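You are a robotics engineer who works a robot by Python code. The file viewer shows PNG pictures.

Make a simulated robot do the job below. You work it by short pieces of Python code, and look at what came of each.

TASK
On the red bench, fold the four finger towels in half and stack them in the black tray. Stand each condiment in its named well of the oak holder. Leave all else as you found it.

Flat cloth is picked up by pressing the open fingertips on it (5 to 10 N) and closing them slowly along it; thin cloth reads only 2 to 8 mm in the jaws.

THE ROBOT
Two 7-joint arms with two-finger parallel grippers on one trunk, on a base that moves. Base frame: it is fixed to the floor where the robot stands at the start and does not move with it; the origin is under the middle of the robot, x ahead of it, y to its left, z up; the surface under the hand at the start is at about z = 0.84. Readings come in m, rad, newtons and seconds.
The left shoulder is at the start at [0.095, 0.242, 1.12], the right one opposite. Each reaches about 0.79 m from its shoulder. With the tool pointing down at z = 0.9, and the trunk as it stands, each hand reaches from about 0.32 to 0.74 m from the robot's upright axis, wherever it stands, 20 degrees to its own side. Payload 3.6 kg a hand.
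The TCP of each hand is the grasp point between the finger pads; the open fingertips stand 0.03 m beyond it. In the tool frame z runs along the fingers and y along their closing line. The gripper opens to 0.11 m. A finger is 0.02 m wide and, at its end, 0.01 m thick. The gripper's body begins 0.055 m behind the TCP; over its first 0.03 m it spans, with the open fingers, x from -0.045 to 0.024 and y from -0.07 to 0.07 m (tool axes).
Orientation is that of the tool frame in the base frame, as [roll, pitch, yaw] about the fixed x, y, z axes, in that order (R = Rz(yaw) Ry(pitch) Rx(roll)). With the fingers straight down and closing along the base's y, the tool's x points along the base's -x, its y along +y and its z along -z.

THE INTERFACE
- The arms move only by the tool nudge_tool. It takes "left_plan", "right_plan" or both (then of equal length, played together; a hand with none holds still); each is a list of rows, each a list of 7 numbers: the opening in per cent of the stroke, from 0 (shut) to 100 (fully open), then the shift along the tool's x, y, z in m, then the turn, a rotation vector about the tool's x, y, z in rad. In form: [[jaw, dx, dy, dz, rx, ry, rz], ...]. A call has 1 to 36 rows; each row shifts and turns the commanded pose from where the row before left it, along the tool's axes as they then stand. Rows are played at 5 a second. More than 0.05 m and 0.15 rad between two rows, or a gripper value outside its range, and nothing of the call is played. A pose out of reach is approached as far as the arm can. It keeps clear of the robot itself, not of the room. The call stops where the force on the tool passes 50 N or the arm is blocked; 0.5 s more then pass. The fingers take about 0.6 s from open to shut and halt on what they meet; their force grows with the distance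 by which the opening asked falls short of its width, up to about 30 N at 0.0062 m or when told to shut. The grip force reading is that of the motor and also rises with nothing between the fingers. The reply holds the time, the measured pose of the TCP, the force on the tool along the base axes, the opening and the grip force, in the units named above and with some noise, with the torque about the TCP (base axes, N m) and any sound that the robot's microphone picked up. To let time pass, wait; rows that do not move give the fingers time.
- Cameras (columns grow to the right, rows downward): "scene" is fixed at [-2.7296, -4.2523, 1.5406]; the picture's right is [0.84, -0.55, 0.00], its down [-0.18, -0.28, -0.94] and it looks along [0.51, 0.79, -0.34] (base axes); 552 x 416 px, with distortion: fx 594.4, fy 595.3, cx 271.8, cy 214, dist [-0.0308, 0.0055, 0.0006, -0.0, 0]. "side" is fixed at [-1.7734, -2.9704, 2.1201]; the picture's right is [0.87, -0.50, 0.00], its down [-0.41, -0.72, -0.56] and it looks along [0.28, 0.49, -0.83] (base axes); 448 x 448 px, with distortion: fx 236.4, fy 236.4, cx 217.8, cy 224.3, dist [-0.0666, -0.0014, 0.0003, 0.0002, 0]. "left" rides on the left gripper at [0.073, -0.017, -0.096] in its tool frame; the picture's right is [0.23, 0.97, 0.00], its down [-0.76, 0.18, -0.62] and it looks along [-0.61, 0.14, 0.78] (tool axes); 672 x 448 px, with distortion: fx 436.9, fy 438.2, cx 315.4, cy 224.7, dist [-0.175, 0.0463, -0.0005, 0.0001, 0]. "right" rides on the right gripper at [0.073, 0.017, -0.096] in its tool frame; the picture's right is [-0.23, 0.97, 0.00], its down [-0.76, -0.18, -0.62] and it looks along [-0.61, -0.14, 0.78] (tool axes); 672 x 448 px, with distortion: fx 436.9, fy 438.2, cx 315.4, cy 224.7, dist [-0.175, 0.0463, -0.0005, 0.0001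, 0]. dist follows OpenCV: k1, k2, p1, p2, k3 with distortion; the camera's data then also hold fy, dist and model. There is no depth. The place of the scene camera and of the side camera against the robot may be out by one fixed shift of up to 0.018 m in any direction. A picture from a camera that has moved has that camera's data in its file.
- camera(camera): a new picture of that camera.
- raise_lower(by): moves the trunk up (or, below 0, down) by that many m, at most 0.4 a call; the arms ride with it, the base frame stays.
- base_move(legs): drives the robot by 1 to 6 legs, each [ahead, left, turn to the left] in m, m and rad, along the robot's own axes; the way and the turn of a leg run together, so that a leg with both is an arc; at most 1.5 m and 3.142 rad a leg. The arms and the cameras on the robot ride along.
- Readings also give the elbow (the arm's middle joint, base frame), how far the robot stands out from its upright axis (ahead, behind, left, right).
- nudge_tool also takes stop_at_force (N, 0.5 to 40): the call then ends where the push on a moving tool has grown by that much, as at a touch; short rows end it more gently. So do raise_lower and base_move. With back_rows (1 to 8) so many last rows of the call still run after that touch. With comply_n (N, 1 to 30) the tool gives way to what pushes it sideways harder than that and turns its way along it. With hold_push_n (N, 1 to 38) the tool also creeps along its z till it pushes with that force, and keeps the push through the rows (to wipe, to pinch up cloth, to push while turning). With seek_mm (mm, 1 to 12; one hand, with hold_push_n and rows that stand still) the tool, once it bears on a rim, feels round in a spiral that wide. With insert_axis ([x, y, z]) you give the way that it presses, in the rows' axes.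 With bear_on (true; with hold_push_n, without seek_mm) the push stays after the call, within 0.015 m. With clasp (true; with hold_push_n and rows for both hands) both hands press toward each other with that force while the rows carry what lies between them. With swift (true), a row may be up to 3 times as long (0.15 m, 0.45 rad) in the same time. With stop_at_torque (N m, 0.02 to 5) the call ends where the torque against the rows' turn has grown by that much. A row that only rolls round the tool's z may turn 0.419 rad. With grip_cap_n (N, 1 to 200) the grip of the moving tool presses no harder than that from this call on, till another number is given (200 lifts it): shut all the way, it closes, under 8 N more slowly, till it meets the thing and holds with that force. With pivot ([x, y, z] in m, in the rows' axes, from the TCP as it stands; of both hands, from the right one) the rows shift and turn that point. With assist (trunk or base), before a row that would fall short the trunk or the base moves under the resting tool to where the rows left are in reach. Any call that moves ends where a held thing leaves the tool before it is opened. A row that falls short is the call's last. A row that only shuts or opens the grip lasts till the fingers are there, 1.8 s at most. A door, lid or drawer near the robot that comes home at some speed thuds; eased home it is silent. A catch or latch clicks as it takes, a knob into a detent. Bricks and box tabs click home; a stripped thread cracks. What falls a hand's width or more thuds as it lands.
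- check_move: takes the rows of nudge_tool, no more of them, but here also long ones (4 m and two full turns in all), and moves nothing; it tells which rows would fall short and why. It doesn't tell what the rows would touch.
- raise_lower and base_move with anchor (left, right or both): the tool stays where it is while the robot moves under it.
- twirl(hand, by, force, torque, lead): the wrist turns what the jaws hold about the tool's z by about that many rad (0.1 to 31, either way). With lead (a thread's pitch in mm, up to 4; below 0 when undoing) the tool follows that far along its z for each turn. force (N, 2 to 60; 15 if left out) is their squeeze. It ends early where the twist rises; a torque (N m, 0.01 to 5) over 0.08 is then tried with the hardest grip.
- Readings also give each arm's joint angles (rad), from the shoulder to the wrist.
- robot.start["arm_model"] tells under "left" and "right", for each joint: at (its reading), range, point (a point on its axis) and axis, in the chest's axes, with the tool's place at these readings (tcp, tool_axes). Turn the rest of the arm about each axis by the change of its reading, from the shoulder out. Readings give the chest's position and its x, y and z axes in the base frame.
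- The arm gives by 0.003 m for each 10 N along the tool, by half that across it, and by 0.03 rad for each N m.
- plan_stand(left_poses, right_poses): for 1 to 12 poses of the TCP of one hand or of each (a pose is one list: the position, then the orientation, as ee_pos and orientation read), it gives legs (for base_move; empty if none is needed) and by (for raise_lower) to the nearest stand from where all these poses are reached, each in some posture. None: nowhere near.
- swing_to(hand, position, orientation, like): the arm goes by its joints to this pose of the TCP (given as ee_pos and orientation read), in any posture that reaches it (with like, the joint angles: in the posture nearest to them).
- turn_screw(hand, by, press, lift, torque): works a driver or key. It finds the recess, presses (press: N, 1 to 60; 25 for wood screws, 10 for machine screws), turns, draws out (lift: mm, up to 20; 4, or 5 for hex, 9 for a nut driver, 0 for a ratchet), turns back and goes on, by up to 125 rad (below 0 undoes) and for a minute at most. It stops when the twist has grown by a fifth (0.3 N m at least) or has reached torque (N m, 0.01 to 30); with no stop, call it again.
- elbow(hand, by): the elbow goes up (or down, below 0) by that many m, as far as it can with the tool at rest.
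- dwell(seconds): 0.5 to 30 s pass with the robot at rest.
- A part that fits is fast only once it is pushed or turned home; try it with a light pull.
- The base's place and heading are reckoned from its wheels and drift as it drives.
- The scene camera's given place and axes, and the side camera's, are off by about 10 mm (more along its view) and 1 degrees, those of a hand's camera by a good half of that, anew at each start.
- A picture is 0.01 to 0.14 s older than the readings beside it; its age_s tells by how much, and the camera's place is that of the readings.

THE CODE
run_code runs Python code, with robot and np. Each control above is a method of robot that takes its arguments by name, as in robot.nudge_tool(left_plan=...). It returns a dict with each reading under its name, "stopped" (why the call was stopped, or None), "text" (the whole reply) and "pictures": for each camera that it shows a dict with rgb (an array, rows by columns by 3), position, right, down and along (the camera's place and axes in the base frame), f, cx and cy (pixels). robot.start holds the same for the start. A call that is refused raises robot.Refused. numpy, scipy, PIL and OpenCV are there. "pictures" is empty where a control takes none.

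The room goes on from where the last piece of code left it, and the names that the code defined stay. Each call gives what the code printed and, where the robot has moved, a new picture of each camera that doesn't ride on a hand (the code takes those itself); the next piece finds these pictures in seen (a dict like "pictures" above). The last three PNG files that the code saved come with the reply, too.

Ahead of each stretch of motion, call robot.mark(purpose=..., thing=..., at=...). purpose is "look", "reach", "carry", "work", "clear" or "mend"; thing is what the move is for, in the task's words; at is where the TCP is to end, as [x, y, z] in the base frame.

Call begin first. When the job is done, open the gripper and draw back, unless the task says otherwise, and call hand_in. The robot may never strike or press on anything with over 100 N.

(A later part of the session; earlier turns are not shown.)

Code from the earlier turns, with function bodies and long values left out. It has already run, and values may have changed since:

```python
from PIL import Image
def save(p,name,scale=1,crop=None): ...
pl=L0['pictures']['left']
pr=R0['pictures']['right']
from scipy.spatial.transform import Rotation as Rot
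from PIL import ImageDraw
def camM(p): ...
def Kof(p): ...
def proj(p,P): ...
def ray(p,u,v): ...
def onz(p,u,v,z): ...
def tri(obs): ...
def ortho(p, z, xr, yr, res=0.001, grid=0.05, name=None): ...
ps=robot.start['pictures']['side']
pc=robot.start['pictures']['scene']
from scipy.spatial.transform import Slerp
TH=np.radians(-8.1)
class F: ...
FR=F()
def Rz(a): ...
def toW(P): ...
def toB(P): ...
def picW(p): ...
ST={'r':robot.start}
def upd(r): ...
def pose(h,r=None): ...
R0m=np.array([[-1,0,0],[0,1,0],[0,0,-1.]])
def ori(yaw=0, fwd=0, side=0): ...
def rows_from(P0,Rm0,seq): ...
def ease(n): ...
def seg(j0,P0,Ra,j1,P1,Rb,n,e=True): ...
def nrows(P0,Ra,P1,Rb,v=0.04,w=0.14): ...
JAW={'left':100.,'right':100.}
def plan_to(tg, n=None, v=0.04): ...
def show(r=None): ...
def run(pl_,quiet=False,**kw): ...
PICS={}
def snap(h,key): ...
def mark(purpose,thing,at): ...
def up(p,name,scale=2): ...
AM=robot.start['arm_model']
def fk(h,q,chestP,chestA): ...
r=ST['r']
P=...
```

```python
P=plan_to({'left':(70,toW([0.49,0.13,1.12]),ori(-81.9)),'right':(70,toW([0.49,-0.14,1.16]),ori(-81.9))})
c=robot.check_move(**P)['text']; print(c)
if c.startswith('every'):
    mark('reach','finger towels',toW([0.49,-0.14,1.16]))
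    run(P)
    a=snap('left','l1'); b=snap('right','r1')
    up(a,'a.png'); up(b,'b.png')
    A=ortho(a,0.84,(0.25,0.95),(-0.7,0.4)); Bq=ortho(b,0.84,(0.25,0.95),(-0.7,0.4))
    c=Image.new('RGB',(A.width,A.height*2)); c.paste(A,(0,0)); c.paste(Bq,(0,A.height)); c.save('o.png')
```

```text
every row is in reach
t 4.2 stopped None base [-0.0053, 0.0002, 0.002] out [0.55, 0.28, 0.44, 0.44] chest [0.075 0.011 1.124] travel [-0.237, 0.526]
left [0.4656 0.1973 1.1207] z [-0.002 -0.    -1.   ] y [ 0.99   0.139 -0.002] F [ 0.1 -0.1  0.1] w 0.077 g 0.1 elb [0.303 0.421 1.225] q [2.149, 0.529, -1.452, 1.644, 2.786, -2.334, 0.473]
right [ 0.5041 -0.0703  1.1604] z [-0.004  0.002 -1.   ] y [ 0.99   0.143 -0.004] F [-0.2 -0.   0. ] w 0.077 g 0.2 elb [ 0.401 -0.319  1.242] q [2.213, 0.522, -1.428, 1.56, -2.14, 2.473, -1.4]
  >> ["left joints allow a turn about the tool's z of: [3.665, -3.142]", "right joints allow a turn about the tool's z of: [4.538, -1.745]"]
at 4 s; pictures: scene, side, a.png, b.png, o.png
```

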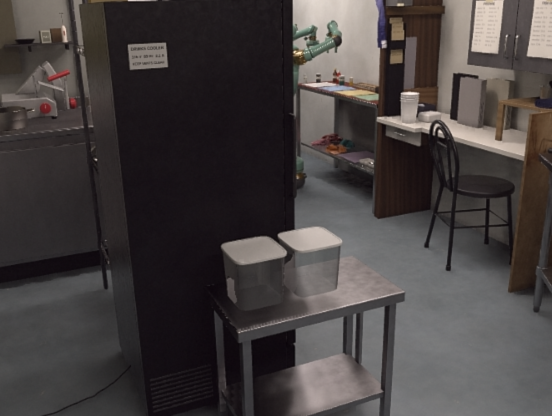

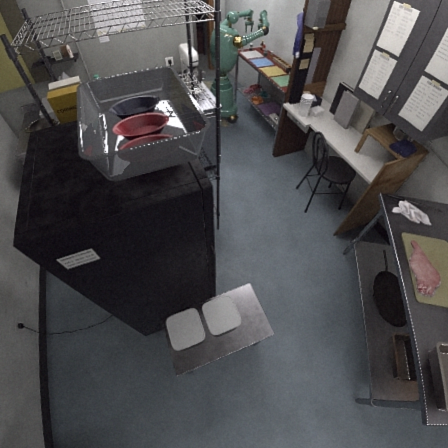

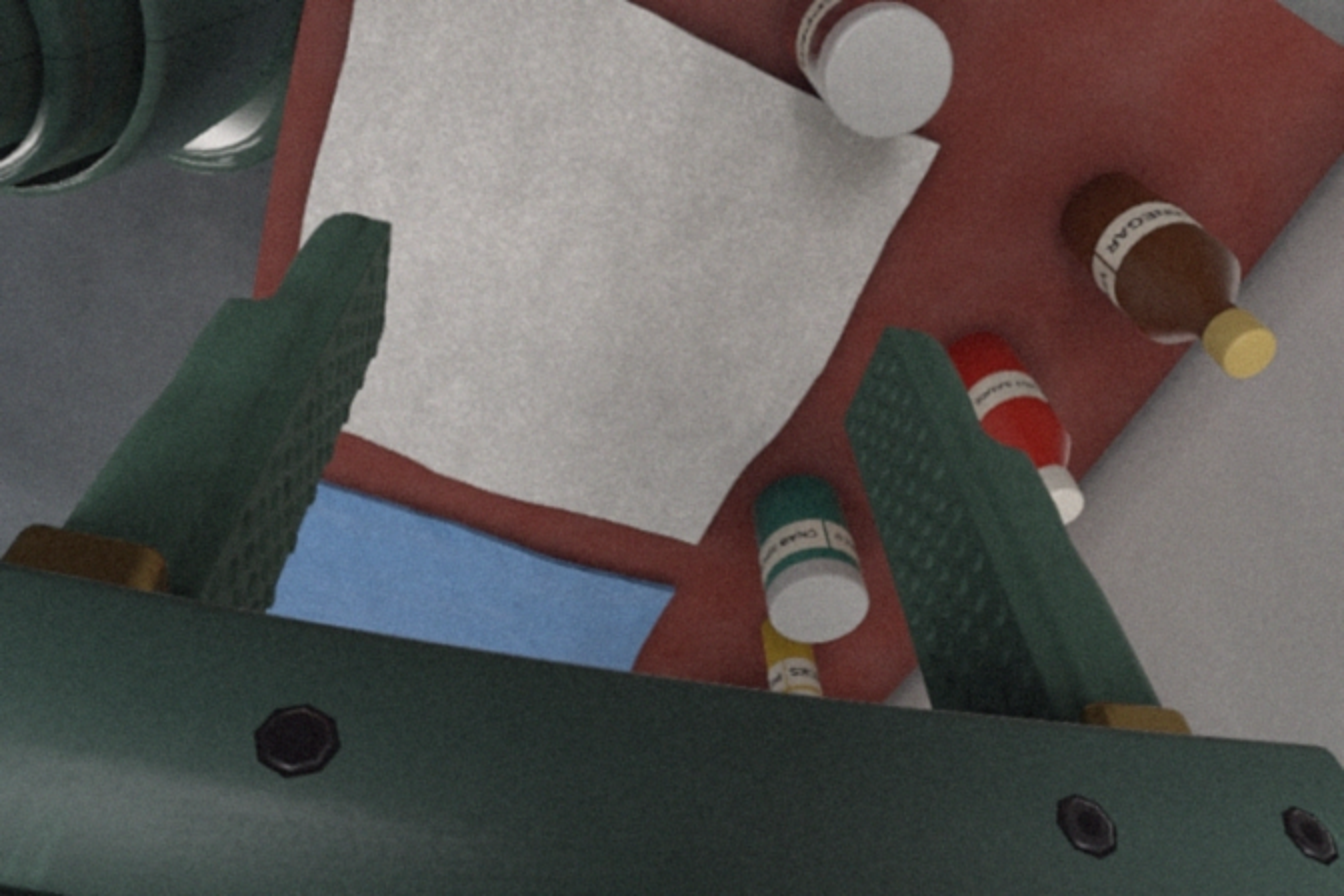

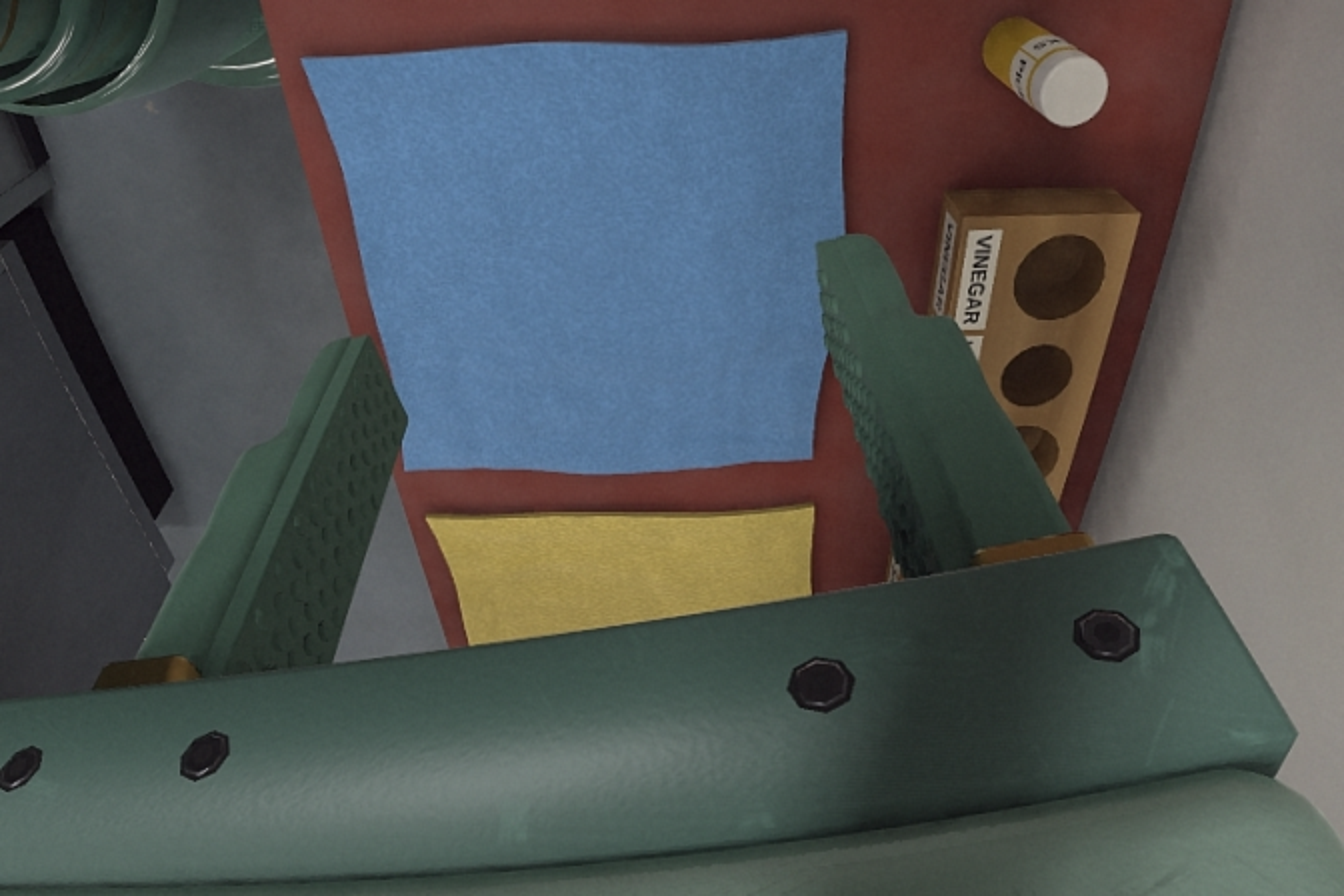

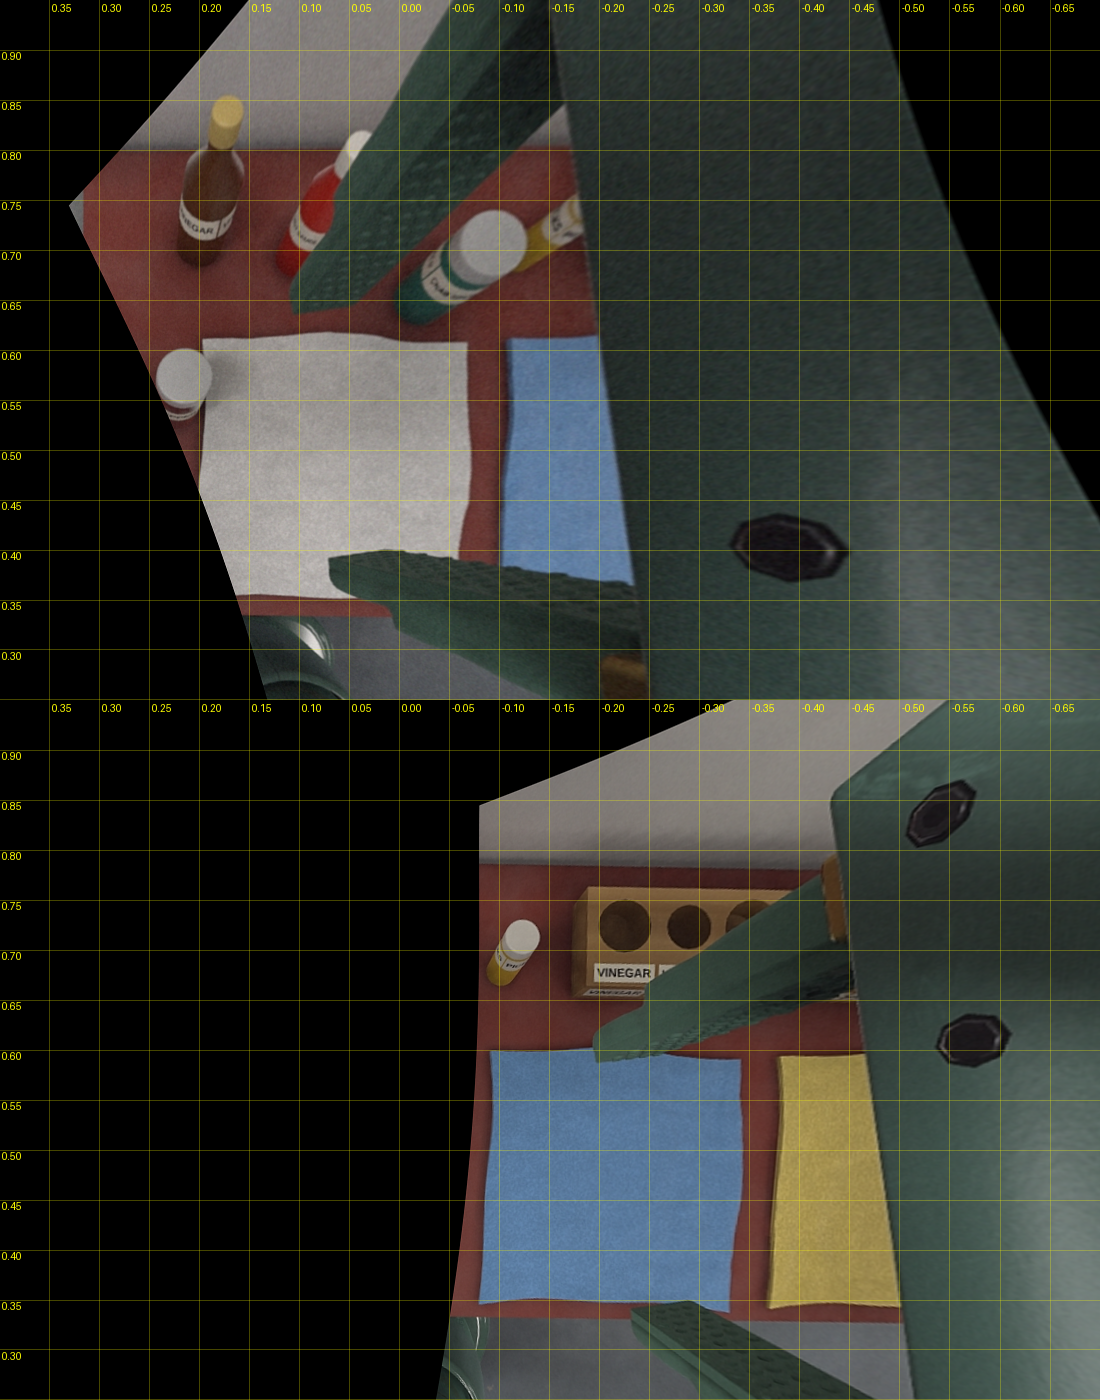

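```python
def baseW(r=None):
    r=r or ST['r']; x,y,h=r['robot x, y, heading']; p=toW([x,y,0]); return np.array([p[0],p[1],h-FR.th])
def leg_to(x,y,hd,frm=None):
    b=baseW() if frm is None else frm
    d=Rz(-b[2])[:2,:2]@(np.array([x,y])-b[:2]); t=hd-b[2]
    if abs(t)>1e-4:
        V=np.array([[np.sin(t)/t,-(1-np.cos(t))/t],[(1-np.cos(t))/t,np.sin(t)/t]]); d=np.linalg.solve(V,d)
    return [float(d[0]),float(d[1]),float(t)]
def extra(r): print('  >>',[l for l in r['text'].split('\n') if not any(l.startswith(k) for k in ('time','left_','right_','trunk travel','robot x','stands out','chest'))])
def drive(x,y,hd=0.,**kw):
    r=upd(robot.base_move(legs=[leg_to(x,y,hd)],**kw)); show(r); extra(r); print('baseW',np.round(baseW(),4)); return r
def two(a,b,z=0.84,xr=(0.25,0.9),yr=(-1.25,-0.1),name='o.png',res=0.001):
    A=ortho(a,z,xr,yr,res); Bq=ortho(b,z,xr,yr,res)
    c=Image.new('RGB',(A.width,A.height*2)); c.paste(A,(0,0)); c.paste(Bq,(0,A.height)); c.save(name)
mark('reach','yellow finger towel',[0.48,-0.61,1.16])
drive(-0.01,-0.47)
a=snap('left','l2'); b=snap('right','r2')
up(a,'a.png'); up(b,'b.png'); two(a,b)
```

```text
t 7.7 stopped None base [-0.0704, -0.4629, -0.147] out [0.55, 0.27, 0.44, 0.44] chest [ 0.071 -0.468  1.123] travel [-0.237, 0.526]
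left [ 0.4843 -0.3402  1.1205] z [-0.002  0.002 -1.   ] y [ 1.    -0.007 -0.002] F [ 0.  -0.2  0.7] w 0.077 g 0.1 elb [ 0.355 -0.095  1.225] q [2.149, 0.529, -1.452, 1.642, 2.786, -2.334, 0.473]
right [ 0.483  -0.6108  1.1602] z [-0.004  0.003 -1.   ] y [ 1.    -0.001 -0.004] F [ 0.2 -0.1 -0.5] w 0.077 g 0.0 elb [ 0.345 -0.841  1.242] q [2.213, 0.522, -1.428, 1.56, -2.14, 2.473, -1.4]
  >> []
baseW [-0.0045 -0.4682 -0.0056]
at 8 s; pictures: scene, side, a.png, b.png, o.png
```

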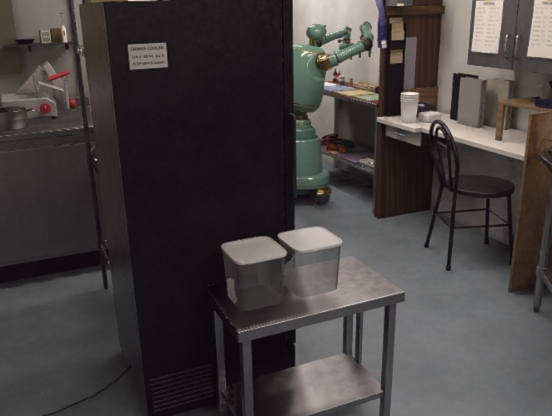

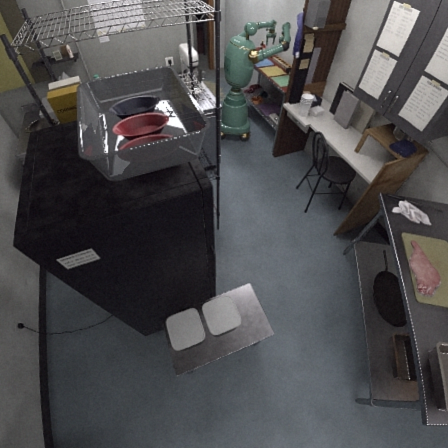

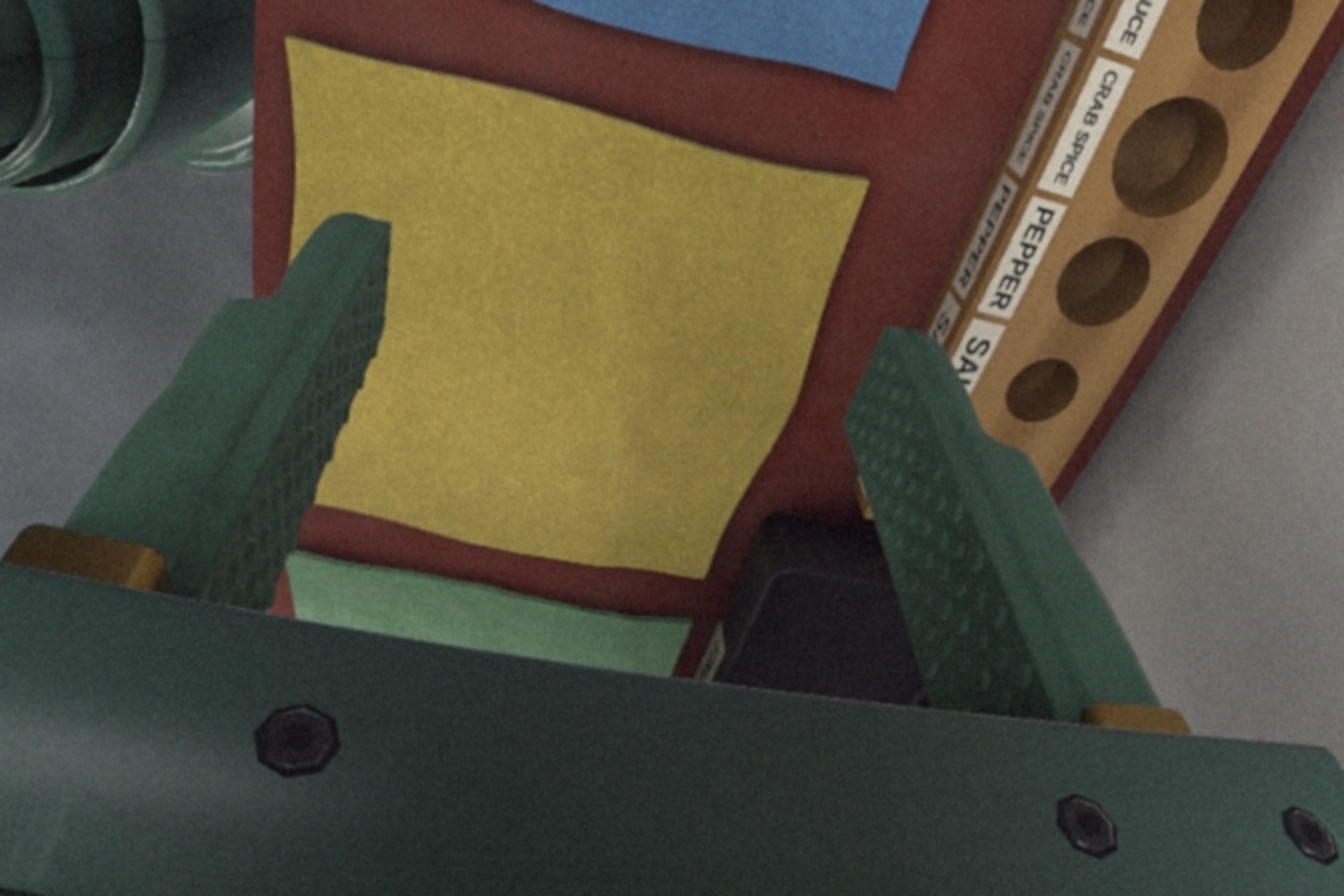

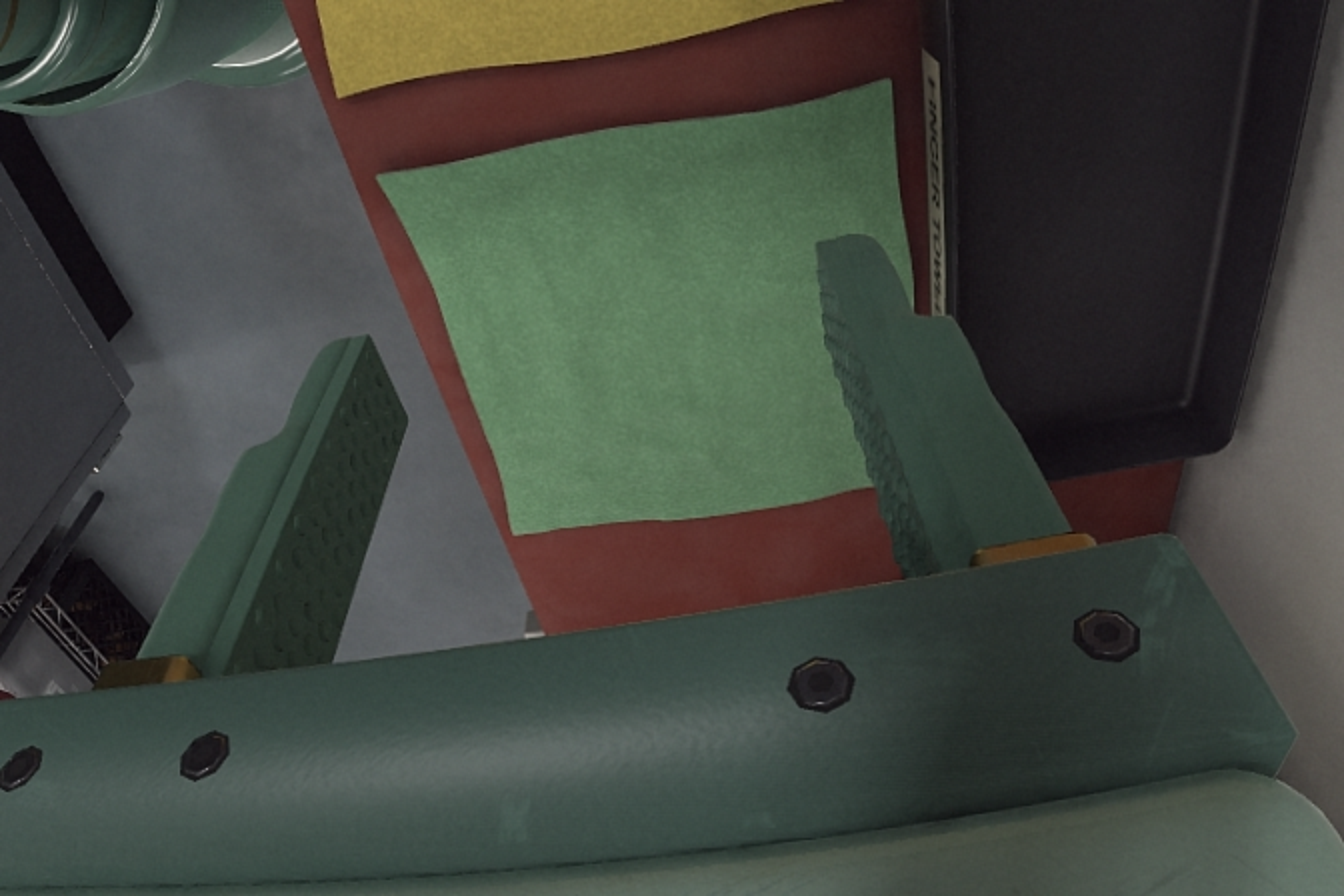

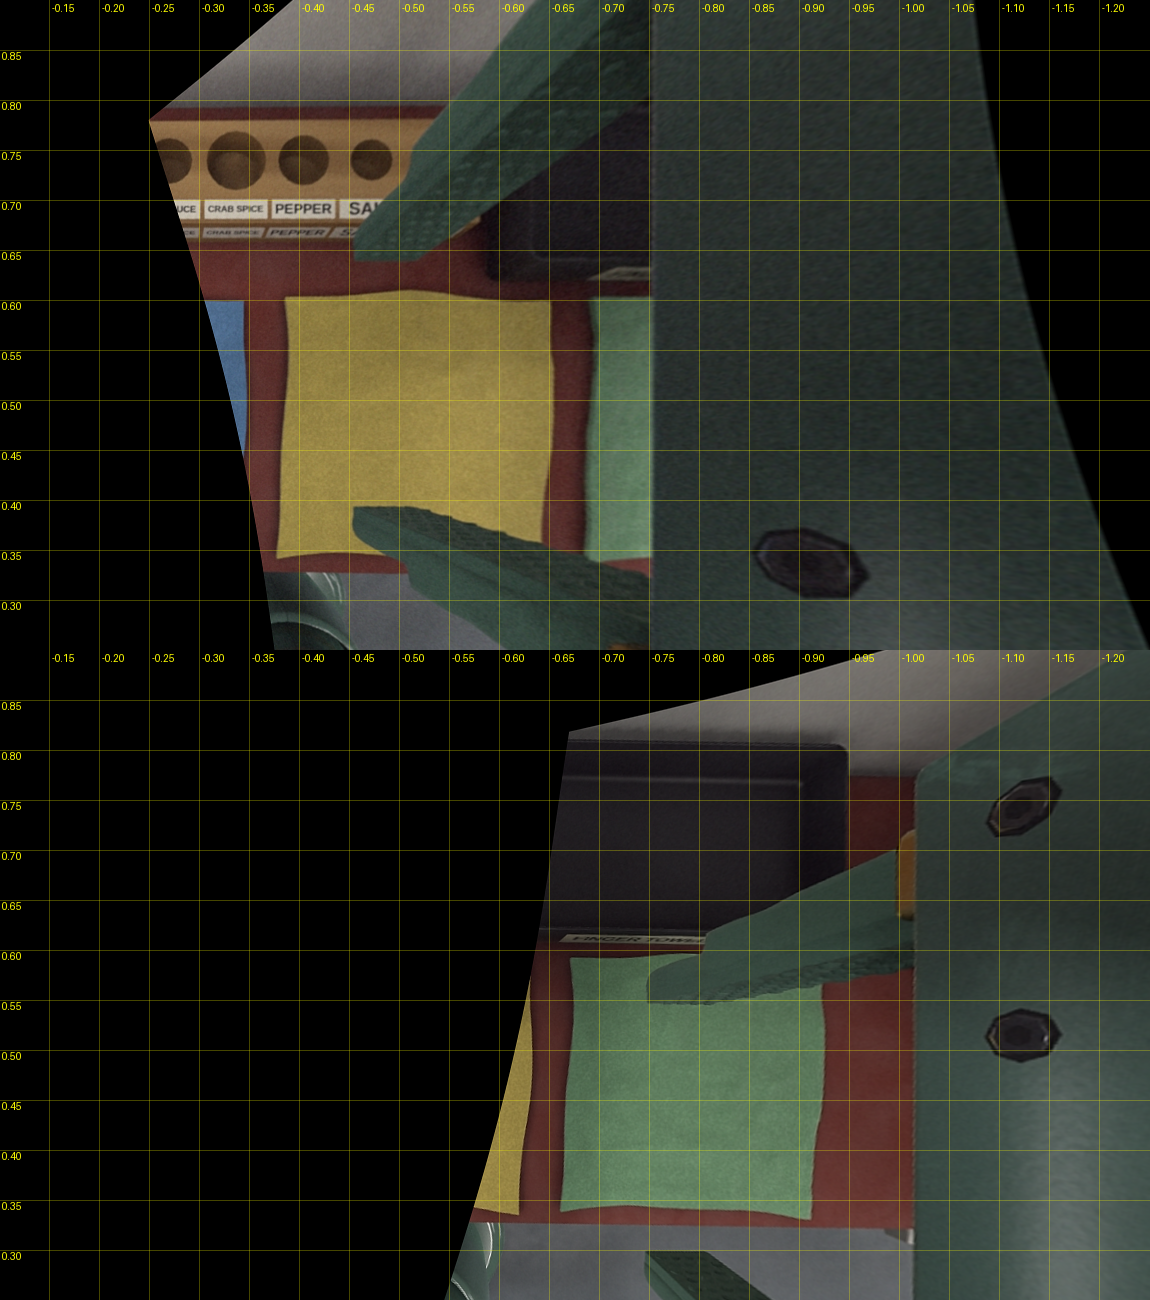

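```python
# keep tool poses with the pictures
HAND={}
def camtool(h):
    s=1 if h=='right' else -1
    P,Rm=pose(h); p=PICS[h[0]+'2']
    return Rm.T@(p['position']-P), camM(p)@Rm
CT={h:camtool(h) for h in ('left','right')}
print(CT)
def toolpic(p,h):
    q=dict(p); q['position']=CT[h][0]; q['right'],q['down'],q['along']=CT[h][1]; return q
def crops(items,name,half=24,sc=8,cols=4):
    n=len(items); rows=(n+cols-1)//cols; W=2*half*sc
    c=Image.new('RGB',(W*min(cols,n),W*rows))
    for i,(p,u,v,pts,lab) in enumerate(items):
        u0,v0=int(round(u))-half,int(round(v))-half
        im=Image.fromarray(p['rgb']).crop((u0,v0,u0+2*half,v0+2*half)).resize((W,W),Image.BICUBIC)
        d=ImageDraw.Draw(im)
        for a,b in pts:
            x=(a-u0+0.5)*sc; y=(b-v0+0.5)*sc; d.ellipse([x-2,y-2,x+2,y+2],fill=(255,0,255))
        d.text((3,3),'%s u0=%d v0=%d'%(lab,u0,v0),fill=(255,255,0))
        c.paste(im,((i%cols)*W,(i//cols)*W))
    c.save(name)
it=[]
for h in ('left','right'):
    for key,w in ((h[0]+'0',0.1099),(h[0]+'2',0.077)):
        q=toolpic(PICS[key],h)
        for s in (-1,1):
            pts=proj(q,np.array([[x,s*(w/2+o),0.03] for x in(-0.01,0.01) for o in (0,0.01)]))
            m=pts.mean(0); it.append((q,m[0],m[1],pts,key+str(s)))
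crops(it,'f.png',half=45,sc=4)
```

```text
{'left': (array([ 0.07180177, -0.01756063, -0.09552874]), array([[ 2.27381113e-01,  9.73853043e-01,  1.03755476e-04],
       [-7.61186946e-01,  1.77710466e-01, -6.23707442e-01],
       [-6.07321644e-01,  1.41800460e-01,  7.81762074e-01]])), 'right': (array([ 0.07229739,  0.01708915, -0.09464554]), array([[-2.28167949e-01,  9.73685820e-01,  1.74047788e-05],
       [-7.62010844e-01, -1.78624218e-01, -6.22451116e-01],
       [-6.06108260e-01, -1.42041721e-01,  7.82600553e-01]]))}
at 8 s; pictures: f.png
```

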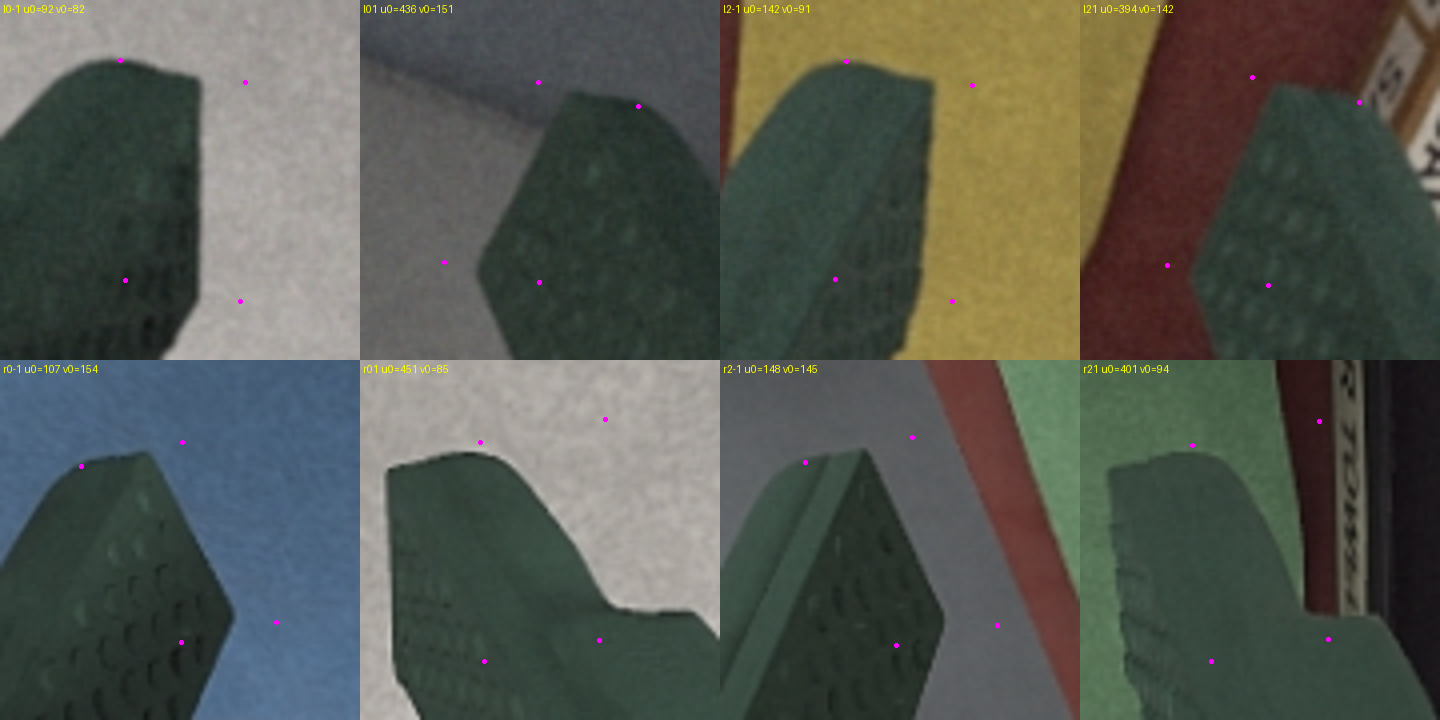

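```python
raw=[('l0','wBL',387,446),('r0','wBR',842,460),('r0','bBL',748,472),('r0','yBL',130,498),
('l1','wBL',939,144),('l1','wBR',698,543),('l1','bBL',676,587),
('r1','bFL',301,58),('r1','bBL',847,31),('r1','bBR',812,459),('r1','bFR',405,470),('r1','yFL',426,517),('r1','yBL',813,505),
('l2','bBR',895,89),('l2','yFL',286,37),('l2','yBL',869,180),('l2','yBR',703,577),('l2','gBL',692,618),('l2','gFL',287,552),
('r2','yFR',338,97),('r2','gFL',377,176),('r2','gBL',891,79),('r2','gFR',513,534)]
OBS=[(k,n,u/2-0.25,v/2-0.25) for k,n,u,v in raw]
crops([(PICS[k],u,v,[(u,v)],k+n) for k,n,u,v in OBS],'c.png',half=12,sc=10,cols=6)
```

```text
at 8 s; pictures: c.png
```

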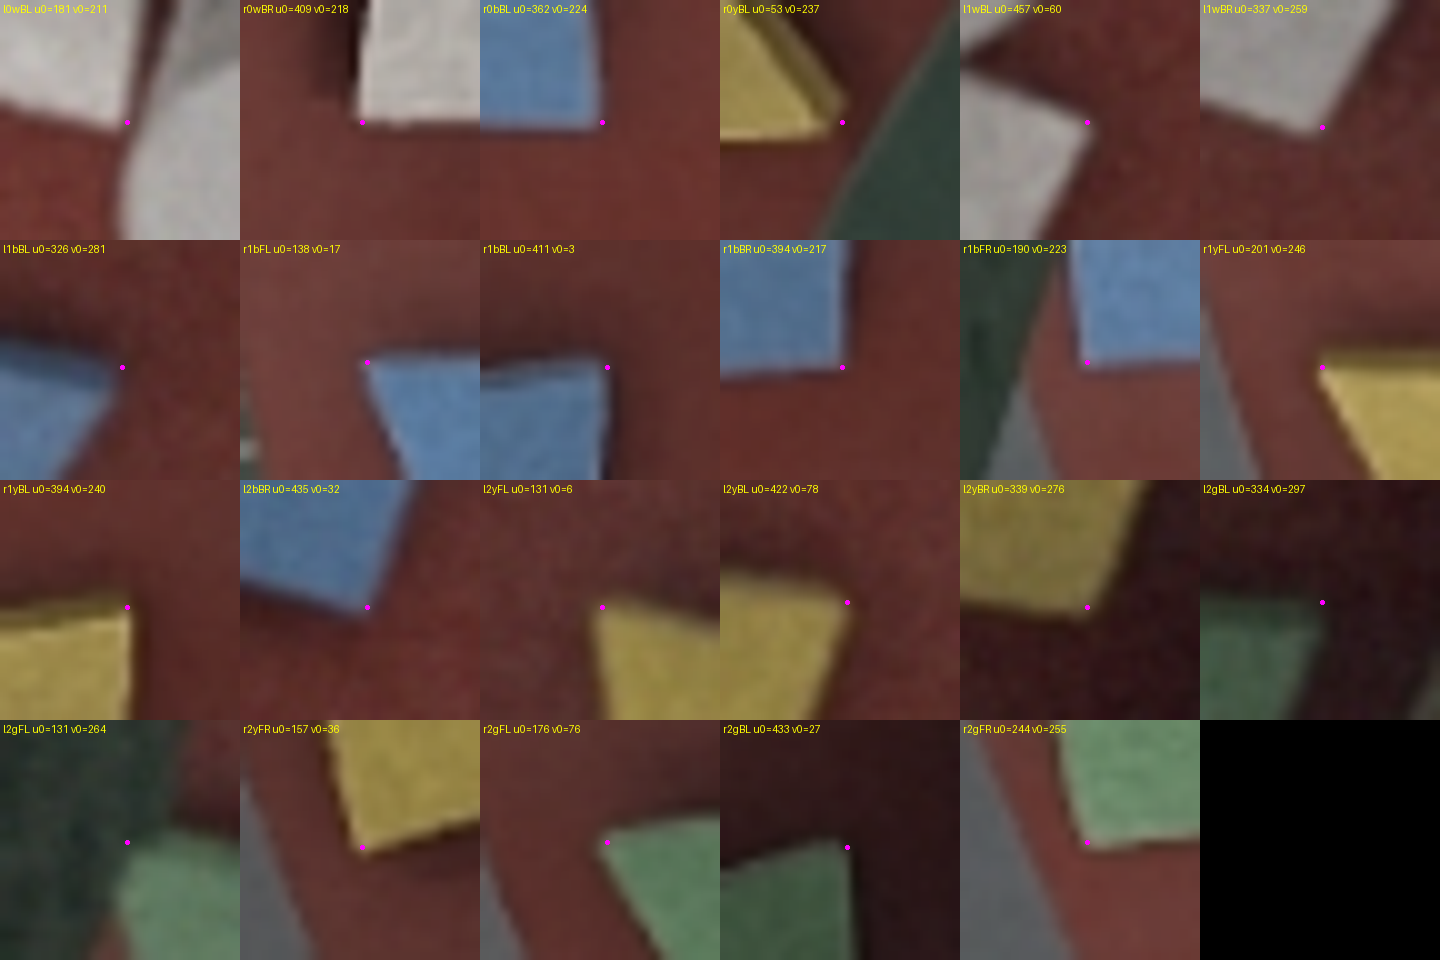

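```python
from scipy.optimize import least_squares
OBS=[('l0','wBL',192.9,223.8),('r0','wBR',420.4,229.7),('r0','bBL',373.6,236.4),('r0','yBL',63.5,250.2),
('l1','wBL',469.8,72.6),('l1','wBR',348.2,272.3),('l1','bBL',336.8,295.9),
('r1','bFL',149.9,29.0),('r1','bBL',423.4,15.1),('r1','bBR',405.7,229.3),('r1','bFR',201.9,235.1),('r1','yFL',212.3,258.4),('r1','yBL',406.6,252.7),
('l2','bBR',446.9,45.2),('l2','yFL',141.8,18.5),('l2','yBL',434.6,90.3),('l2','yBR',351.1,289.5),('l2','gBL',345.8,311),
('r2','yFR',168.4,49),('r2','gFL',187.5,88.2),('r2','gBL',445.1,38.8),('r2','gFR',256,267.5)]
FING={'left':[(0.1099,-1,1,141.75,101.25),(0.1099,-1,-1,141.25,155.75),(0.1099,1,1,488.5,173.25),(0.1099,1,-1,464.5,218.5),
(0.077,-1,1,195.25,110.75),(0.077,-1,-1,191.5,164.25),(0.077,1,1,442.75,162.75),(0.077,1,-1,421.25,211)],
'right':[(0.1099,-1,1,143.5,176.25),(0.1099,-1,-1,165.5,217.5),(0.1099,1,1,456.75,112),(0.1099,1,-1,459.25,162.75),
(0.077,-1,1,184,166.75),(0.077,-1,-1,204,209.5),(0.077,1,1,407.25,120.75),(0.077,1,-1,411.75,173)]}
EDGE=[('l1','F',303,0),('l1','F',254,297),('r1','F',261,0),('r1','F',447,648),('l2','F',254,0),('l2','F',253,297),('r2','F',285,0),('r2','F',545,635),
('l1','B',1344,150),('l1','B',1085,478),('l1','B',885,703),('r1','B',1232,0),('r1','B',1083,530),('l2','B',1344,55),('l2','B',1062,500),('r2','B',1183,462),('l0','F',715,0),('l0','F',810,44)]
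EDGE=[(k,n,u/2-0.25,v/2-0.25) for k,n,u,v in EDGE]
NOM={}
for h,s in (('left',-1),('right',1)):
    al=np.array([-0.6067,-s*0.142,0.7822]); al/=np.linalg.norm(al); ri=np.cross(al,[0,0,1.]); ri/=np.linalg.norm(ri); ri*=np.sign(ri[1])
    NOM[h]=(np.array([0.073,s*0.017,-0.096]),np.array([ri,np.cross(al,ri),al]))
def hand_of(k): return 'left' if k[0]=='l' else 'right'
def corr(p,m,st=None,e=None):
    # m: mount error in camera axes (3 shift, 3 turn)
    M=camM(p); pos=p['position']+m[:3]@M; M2=Rot.from_rotvec(m[3:]).as_matrix().T@M
    if e is not None:
        pos=pos+e[:3]; M2=M2@Rot.from_rotvec(e[3:]).as_matrix().T
    if st is not None:
        c=np.array([st[3],st[4],0]); pos=Rz(st[2])@(pos-c)+c+[st[0],st[1],0]; M2=M2@Rz(st[2]).T
    q=dict(p); q['position']=pos; q['right'],q['down'],q['along']=M2; return q
def nompic(h):
    q=dict(PICS[h[0]+'0']); q['position']=NOM[h][0]; q['right'],q['down'],q['along']=NOM[h][1]; return q
names=sorted(set(o[1] for o in OBS)); keys=['l0','r0','l1','r1','l2','r2']
def unpack(x):
    d={}; d['m']={'left':x[0:6],'right':x[6:12]}; d['z']=x[12]; d['st']=x[13:16]; d['fg']=x[16:19]; d['ed']=x[19:22]
    d['e']={k:x[22+6*i:28+6*i] for i,k in enumerate(keys)}; o=22+6*len(keys)
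    d['P']={n:x[o+2*i:o+2*i+2] for i,n in enumerate(names)}; return d
def cams(d): return {k:corr(PICS[k],d['m'][hand_of(k)],np.r_[d['st'],0,-0.47] if k[1]=='2' else None,d['e'][k]) for k in keys}
def res(x,verb=False):
    d=unpack(x); C=cams(d); out=[]
    for k,n,u,v in OBS:
        e=proj(C[k],np.r_[d['P'][n],d['z']+0.004])-[u,v]; out+=list(e/0.7)
        if verb: print(k,n,np.round(e,1))
    for k,n,u,v in EDGE:
        X=onz(C[k],u,v,d['z']); e=X[0]-(d['ed'][0] if n=='F' else d['ed'][1])-d['ed'][2]*X[1]; out.append(e/0.0015)
        if verb: print(k,n,round(e,4))
    for h in FING:
        q=corr(nompic(h),d['m'][h])
        for w,s,sx,u,v in FING[h]:
            e=proj(q,np.array([sx*d['fg'][0],s*(w/2+d['fg'][1]),d['fg'][2]]))-[u,v]; out+=list(e/1.0)
            if verb: print(h,np.round(e,1))
        out+=list(d['m'][h][:3]/0.005)+list(d['m'][h][3:]/0.012)
    out+=list((d['fg']-[0.01,0,0.03])/[0.002,0.001,0.001]); out+=list(d['st']/[0.008,0.008,0.01])
    for k in keys: out+=list(d['e'][k][:3]/0.002)+list(d['e'][k][3:]/0.003)
    return np.array(out)
x0=np.r_[np.zeros(12),0.84,np.zeros(3),0.01,0,0.03,0.335,0.79,0,np.zeros(6*len(keys))]
for n in names:
    k,_,u,v=[o for o in OBS if o[1]==n][0]; x0=np.r_[x0,onz(PICS[k],u,v,0.844)[:2]]
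s=least_squares(res,x0,x_scale=0.01); D=unpack(s.x); res(s.x,True)
cov=np.sqrt(np.diag(np.linalg.inv(s.jac.T@s.jac)))
np.set_printoptions(precision=4,suppress=True,linewidth=160)
print(s.cost,D['m'],D['z'],D['st'],D['fg'],D['ed']); print(cov[:22]); print(D['e']); print(D['P'])
MOUNT=D['m']; ZT=D['z']
C=cams(D)
two(C['l2'],C['r2'],z=ZT+0.004)
```

```text
l0 wBL [ 0. -0.]
r0 wBR [0.1 0.2]
r0 bBL [-0.1 -0.3]
r0 yBL [ 0.1 -0. ]
l1 wBL [0. 0.]
l1 wBR [-0.3  0.1]
l1 bBL [ 0.6 -0.1]
r1 bFL [0. 0.]
r1 bBL [-0.1  0.1]
r1 bBR [-0.1 -0.2]
r1 bFR [0. 0.]
r1 yFL [-0.   0.2]
r1 yBL [0.4 0.3]
l2 bBR [-0.   0.1]
l2 yFL [ 0.  -0.1]
l2 yBL [-0.2 -0.2]
l2 yBR [-0.  0.]
l2 gBL [-0.  -0.2]
r2 yFR [ 0. -0.]
r2 gFL [ 0. -0.]
r2 gBL [0.1 0.1]
r2 gFR [ 0. -0.]
l1 F 0.0003
l1 F 0.0009
r1 F 0.0011
r1 F -0.0017
l2 F -0.0005
l2 F 0.0002
r2 F 0.0003
r2 F 0.0004
l1 B -0.0013
l1 B 0.0006
l1 B 0.0007
r1 B -0.0003
r1 B 0.0018
l2 B 0.0006
l2 B -0.0018
r2 B -0.0003
l0 F -0.0008
l0 F -0.0002
left [-0.3 -0.9]
left [-0.3  0.5]
left [-0.3 -0. ]
left [-0.3  0.4]
left [ 0.9 -0.3]
left [0.1 1.4]
left [ 0.1 -0.2]
left [-0.1 -0.8]
right [-0.4 -0.3]
right [-0.6 -0.2]
right [0.3 0.7]
right [-0.1  0.2]
right [0.3 0. ]
right [-0.   0.2]
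right [-0.2  1. ]
right [ 0.8 -1.9]
18.263023424163258 {'left': array([-0.0009,  0.001 ,  0.0089,  0.012 ,  0.0016,  0.0022]), 'right': array([ 0.0064, -0.0002, -0.0054,  0.0013, -0.0006, -0.0107])} 0.8499533002051116 [0.0016 0.0075 0.0068] [0.0096 0.0003 0.0299] [0.3386 0.7844 0.0029]
[0.0008 0.0008 0.0013 0.0043 0.005  0.0023 0.0008 0.0009 0.0015 0.0045 0.0048 0.0022 0.0033 0.0025 0.0039 0.0039 0.0001 0.0004 0.001  0.0017 0.0034 0.0033]
{'l0': array([ 0.0016,  0.0001,  0.0001,  0.0001, -0.0012, -0.0002]), 'r0': array([-0.0005,  0.0011, -0.0009,  0.001 ,  0.0008,  0.0006]), 'l1': array([-0.0003,  0.0008,  0.0004,  0.0022,  0.0005, -0.0009]), 'r1': array([-0.0008, -0.0025, -0.0004, -0.0005,  0.0018,  0.0015]), 'l2': array([ 0.0005,  0.0011, -0.0003,  0.0003, -0.0014,  0.0008]), 'r2': array([-0.0004, -0.0006,  0.0012, -0.0013,  0.0003, -0.0003])}
{'bBL': array([ 0.6008, -0.0857]), 'bBR': array([ 0.5944, -0.3288]), 'bFL': array([ 0.3528, -0.0772]), 'bFR': array([ 0.3472, -0.322 ]), 'gBL': array([ 0.5986, -0.6527]), 'gFL': array([ 0.3494, -0.6477]), 'gFR': array([ 0.345 , -0.8927]), 'wBL': array([0.6022, 0.2009]), 'wBR': array([ 0.597 , -0.0462]), 'yBL': array([ 0.5982, -0.3675]), 'yBR': array([ 0.5945, -0.615 ]), 'yFL': array([ 0.3513, -0.3613]), 'yFR': array([ 0.3456, -0.6066])}
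at 8 s; pictures: o.png
```

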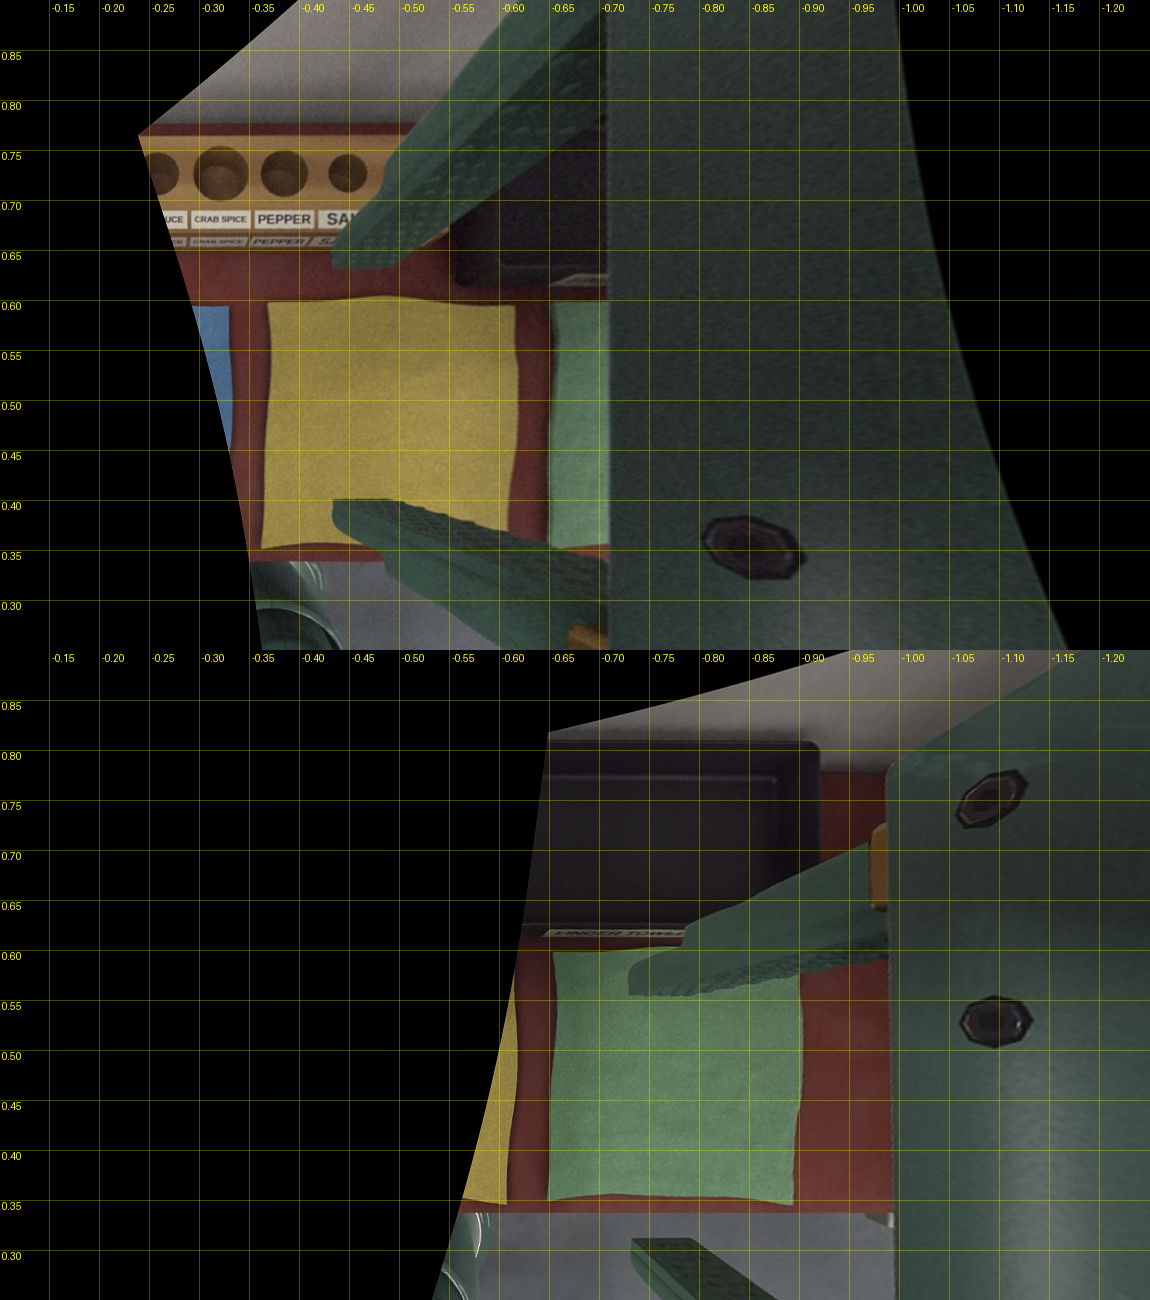

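```python
def shift_frame(dx,dy,a,c):
    # true W = Rz(a)(P-c)+c+(dx,dy), P being the old W
    c=np.array([c[0],c[1],0.]); s_=np.array([dx,dy,0.])
    o=toB(Rz(-a)@(-c-s_)+c); FR.th=FR.th-a; FR.t=o
shift_frame(*D['st'],(0,-0.47))
CP=dict(C)
def snap(h,key):
    p=picW(robot.camera(camera=h)['pictures'][h]); PICS[key]=p; CP[key]=corr(p,MOUNT[h]); return CP[key]
def gam(p,g=0.5):
    q=dict(p); q['rgb']=(255*(p['rgb']/255.)**g).astype(np.uint8); return q
save(gam(C['l2'],0.45),'a.png',8,(330,220,480,365))
save(gam(C['r2'],0.45),'b.png',4,(420,0,672,290))
show()
```

```text
t 7.7 stopped None base [-0.0704, -0.4629, -0.147] out [0.55, 0.27, 0.44, 0.44] chest [ 0.072 -0.46   1.123] travel [-0.237, 0.526]
left [ 0.485  -0.3294  1.1205] z [-0.002  0.002 -1.   ] y [ 1.    -0.001 -0.002] F [ 0.  -0.2  0.7] w 0.077 g 0.1 elb [ 0.354 -0.085  1.225] q [2.149, 0.529, -1.452, 1.642, 2.786, -2.334, 0.473]
right [ 0.4855 -0.6001  1.1602] z [-0.004  0.003 -1.   ] y [ 1.     0.005 -0.004] F [ 0.2 -0.1 -0.5] w 0.077 g 0.0 elb [ 0.349 -0.831  1.242] q [2.213, 0.522, -1.428, 1.56, -2.14, 2.473, -1.4]
at 8 s; pictures: a.png, b.png
```

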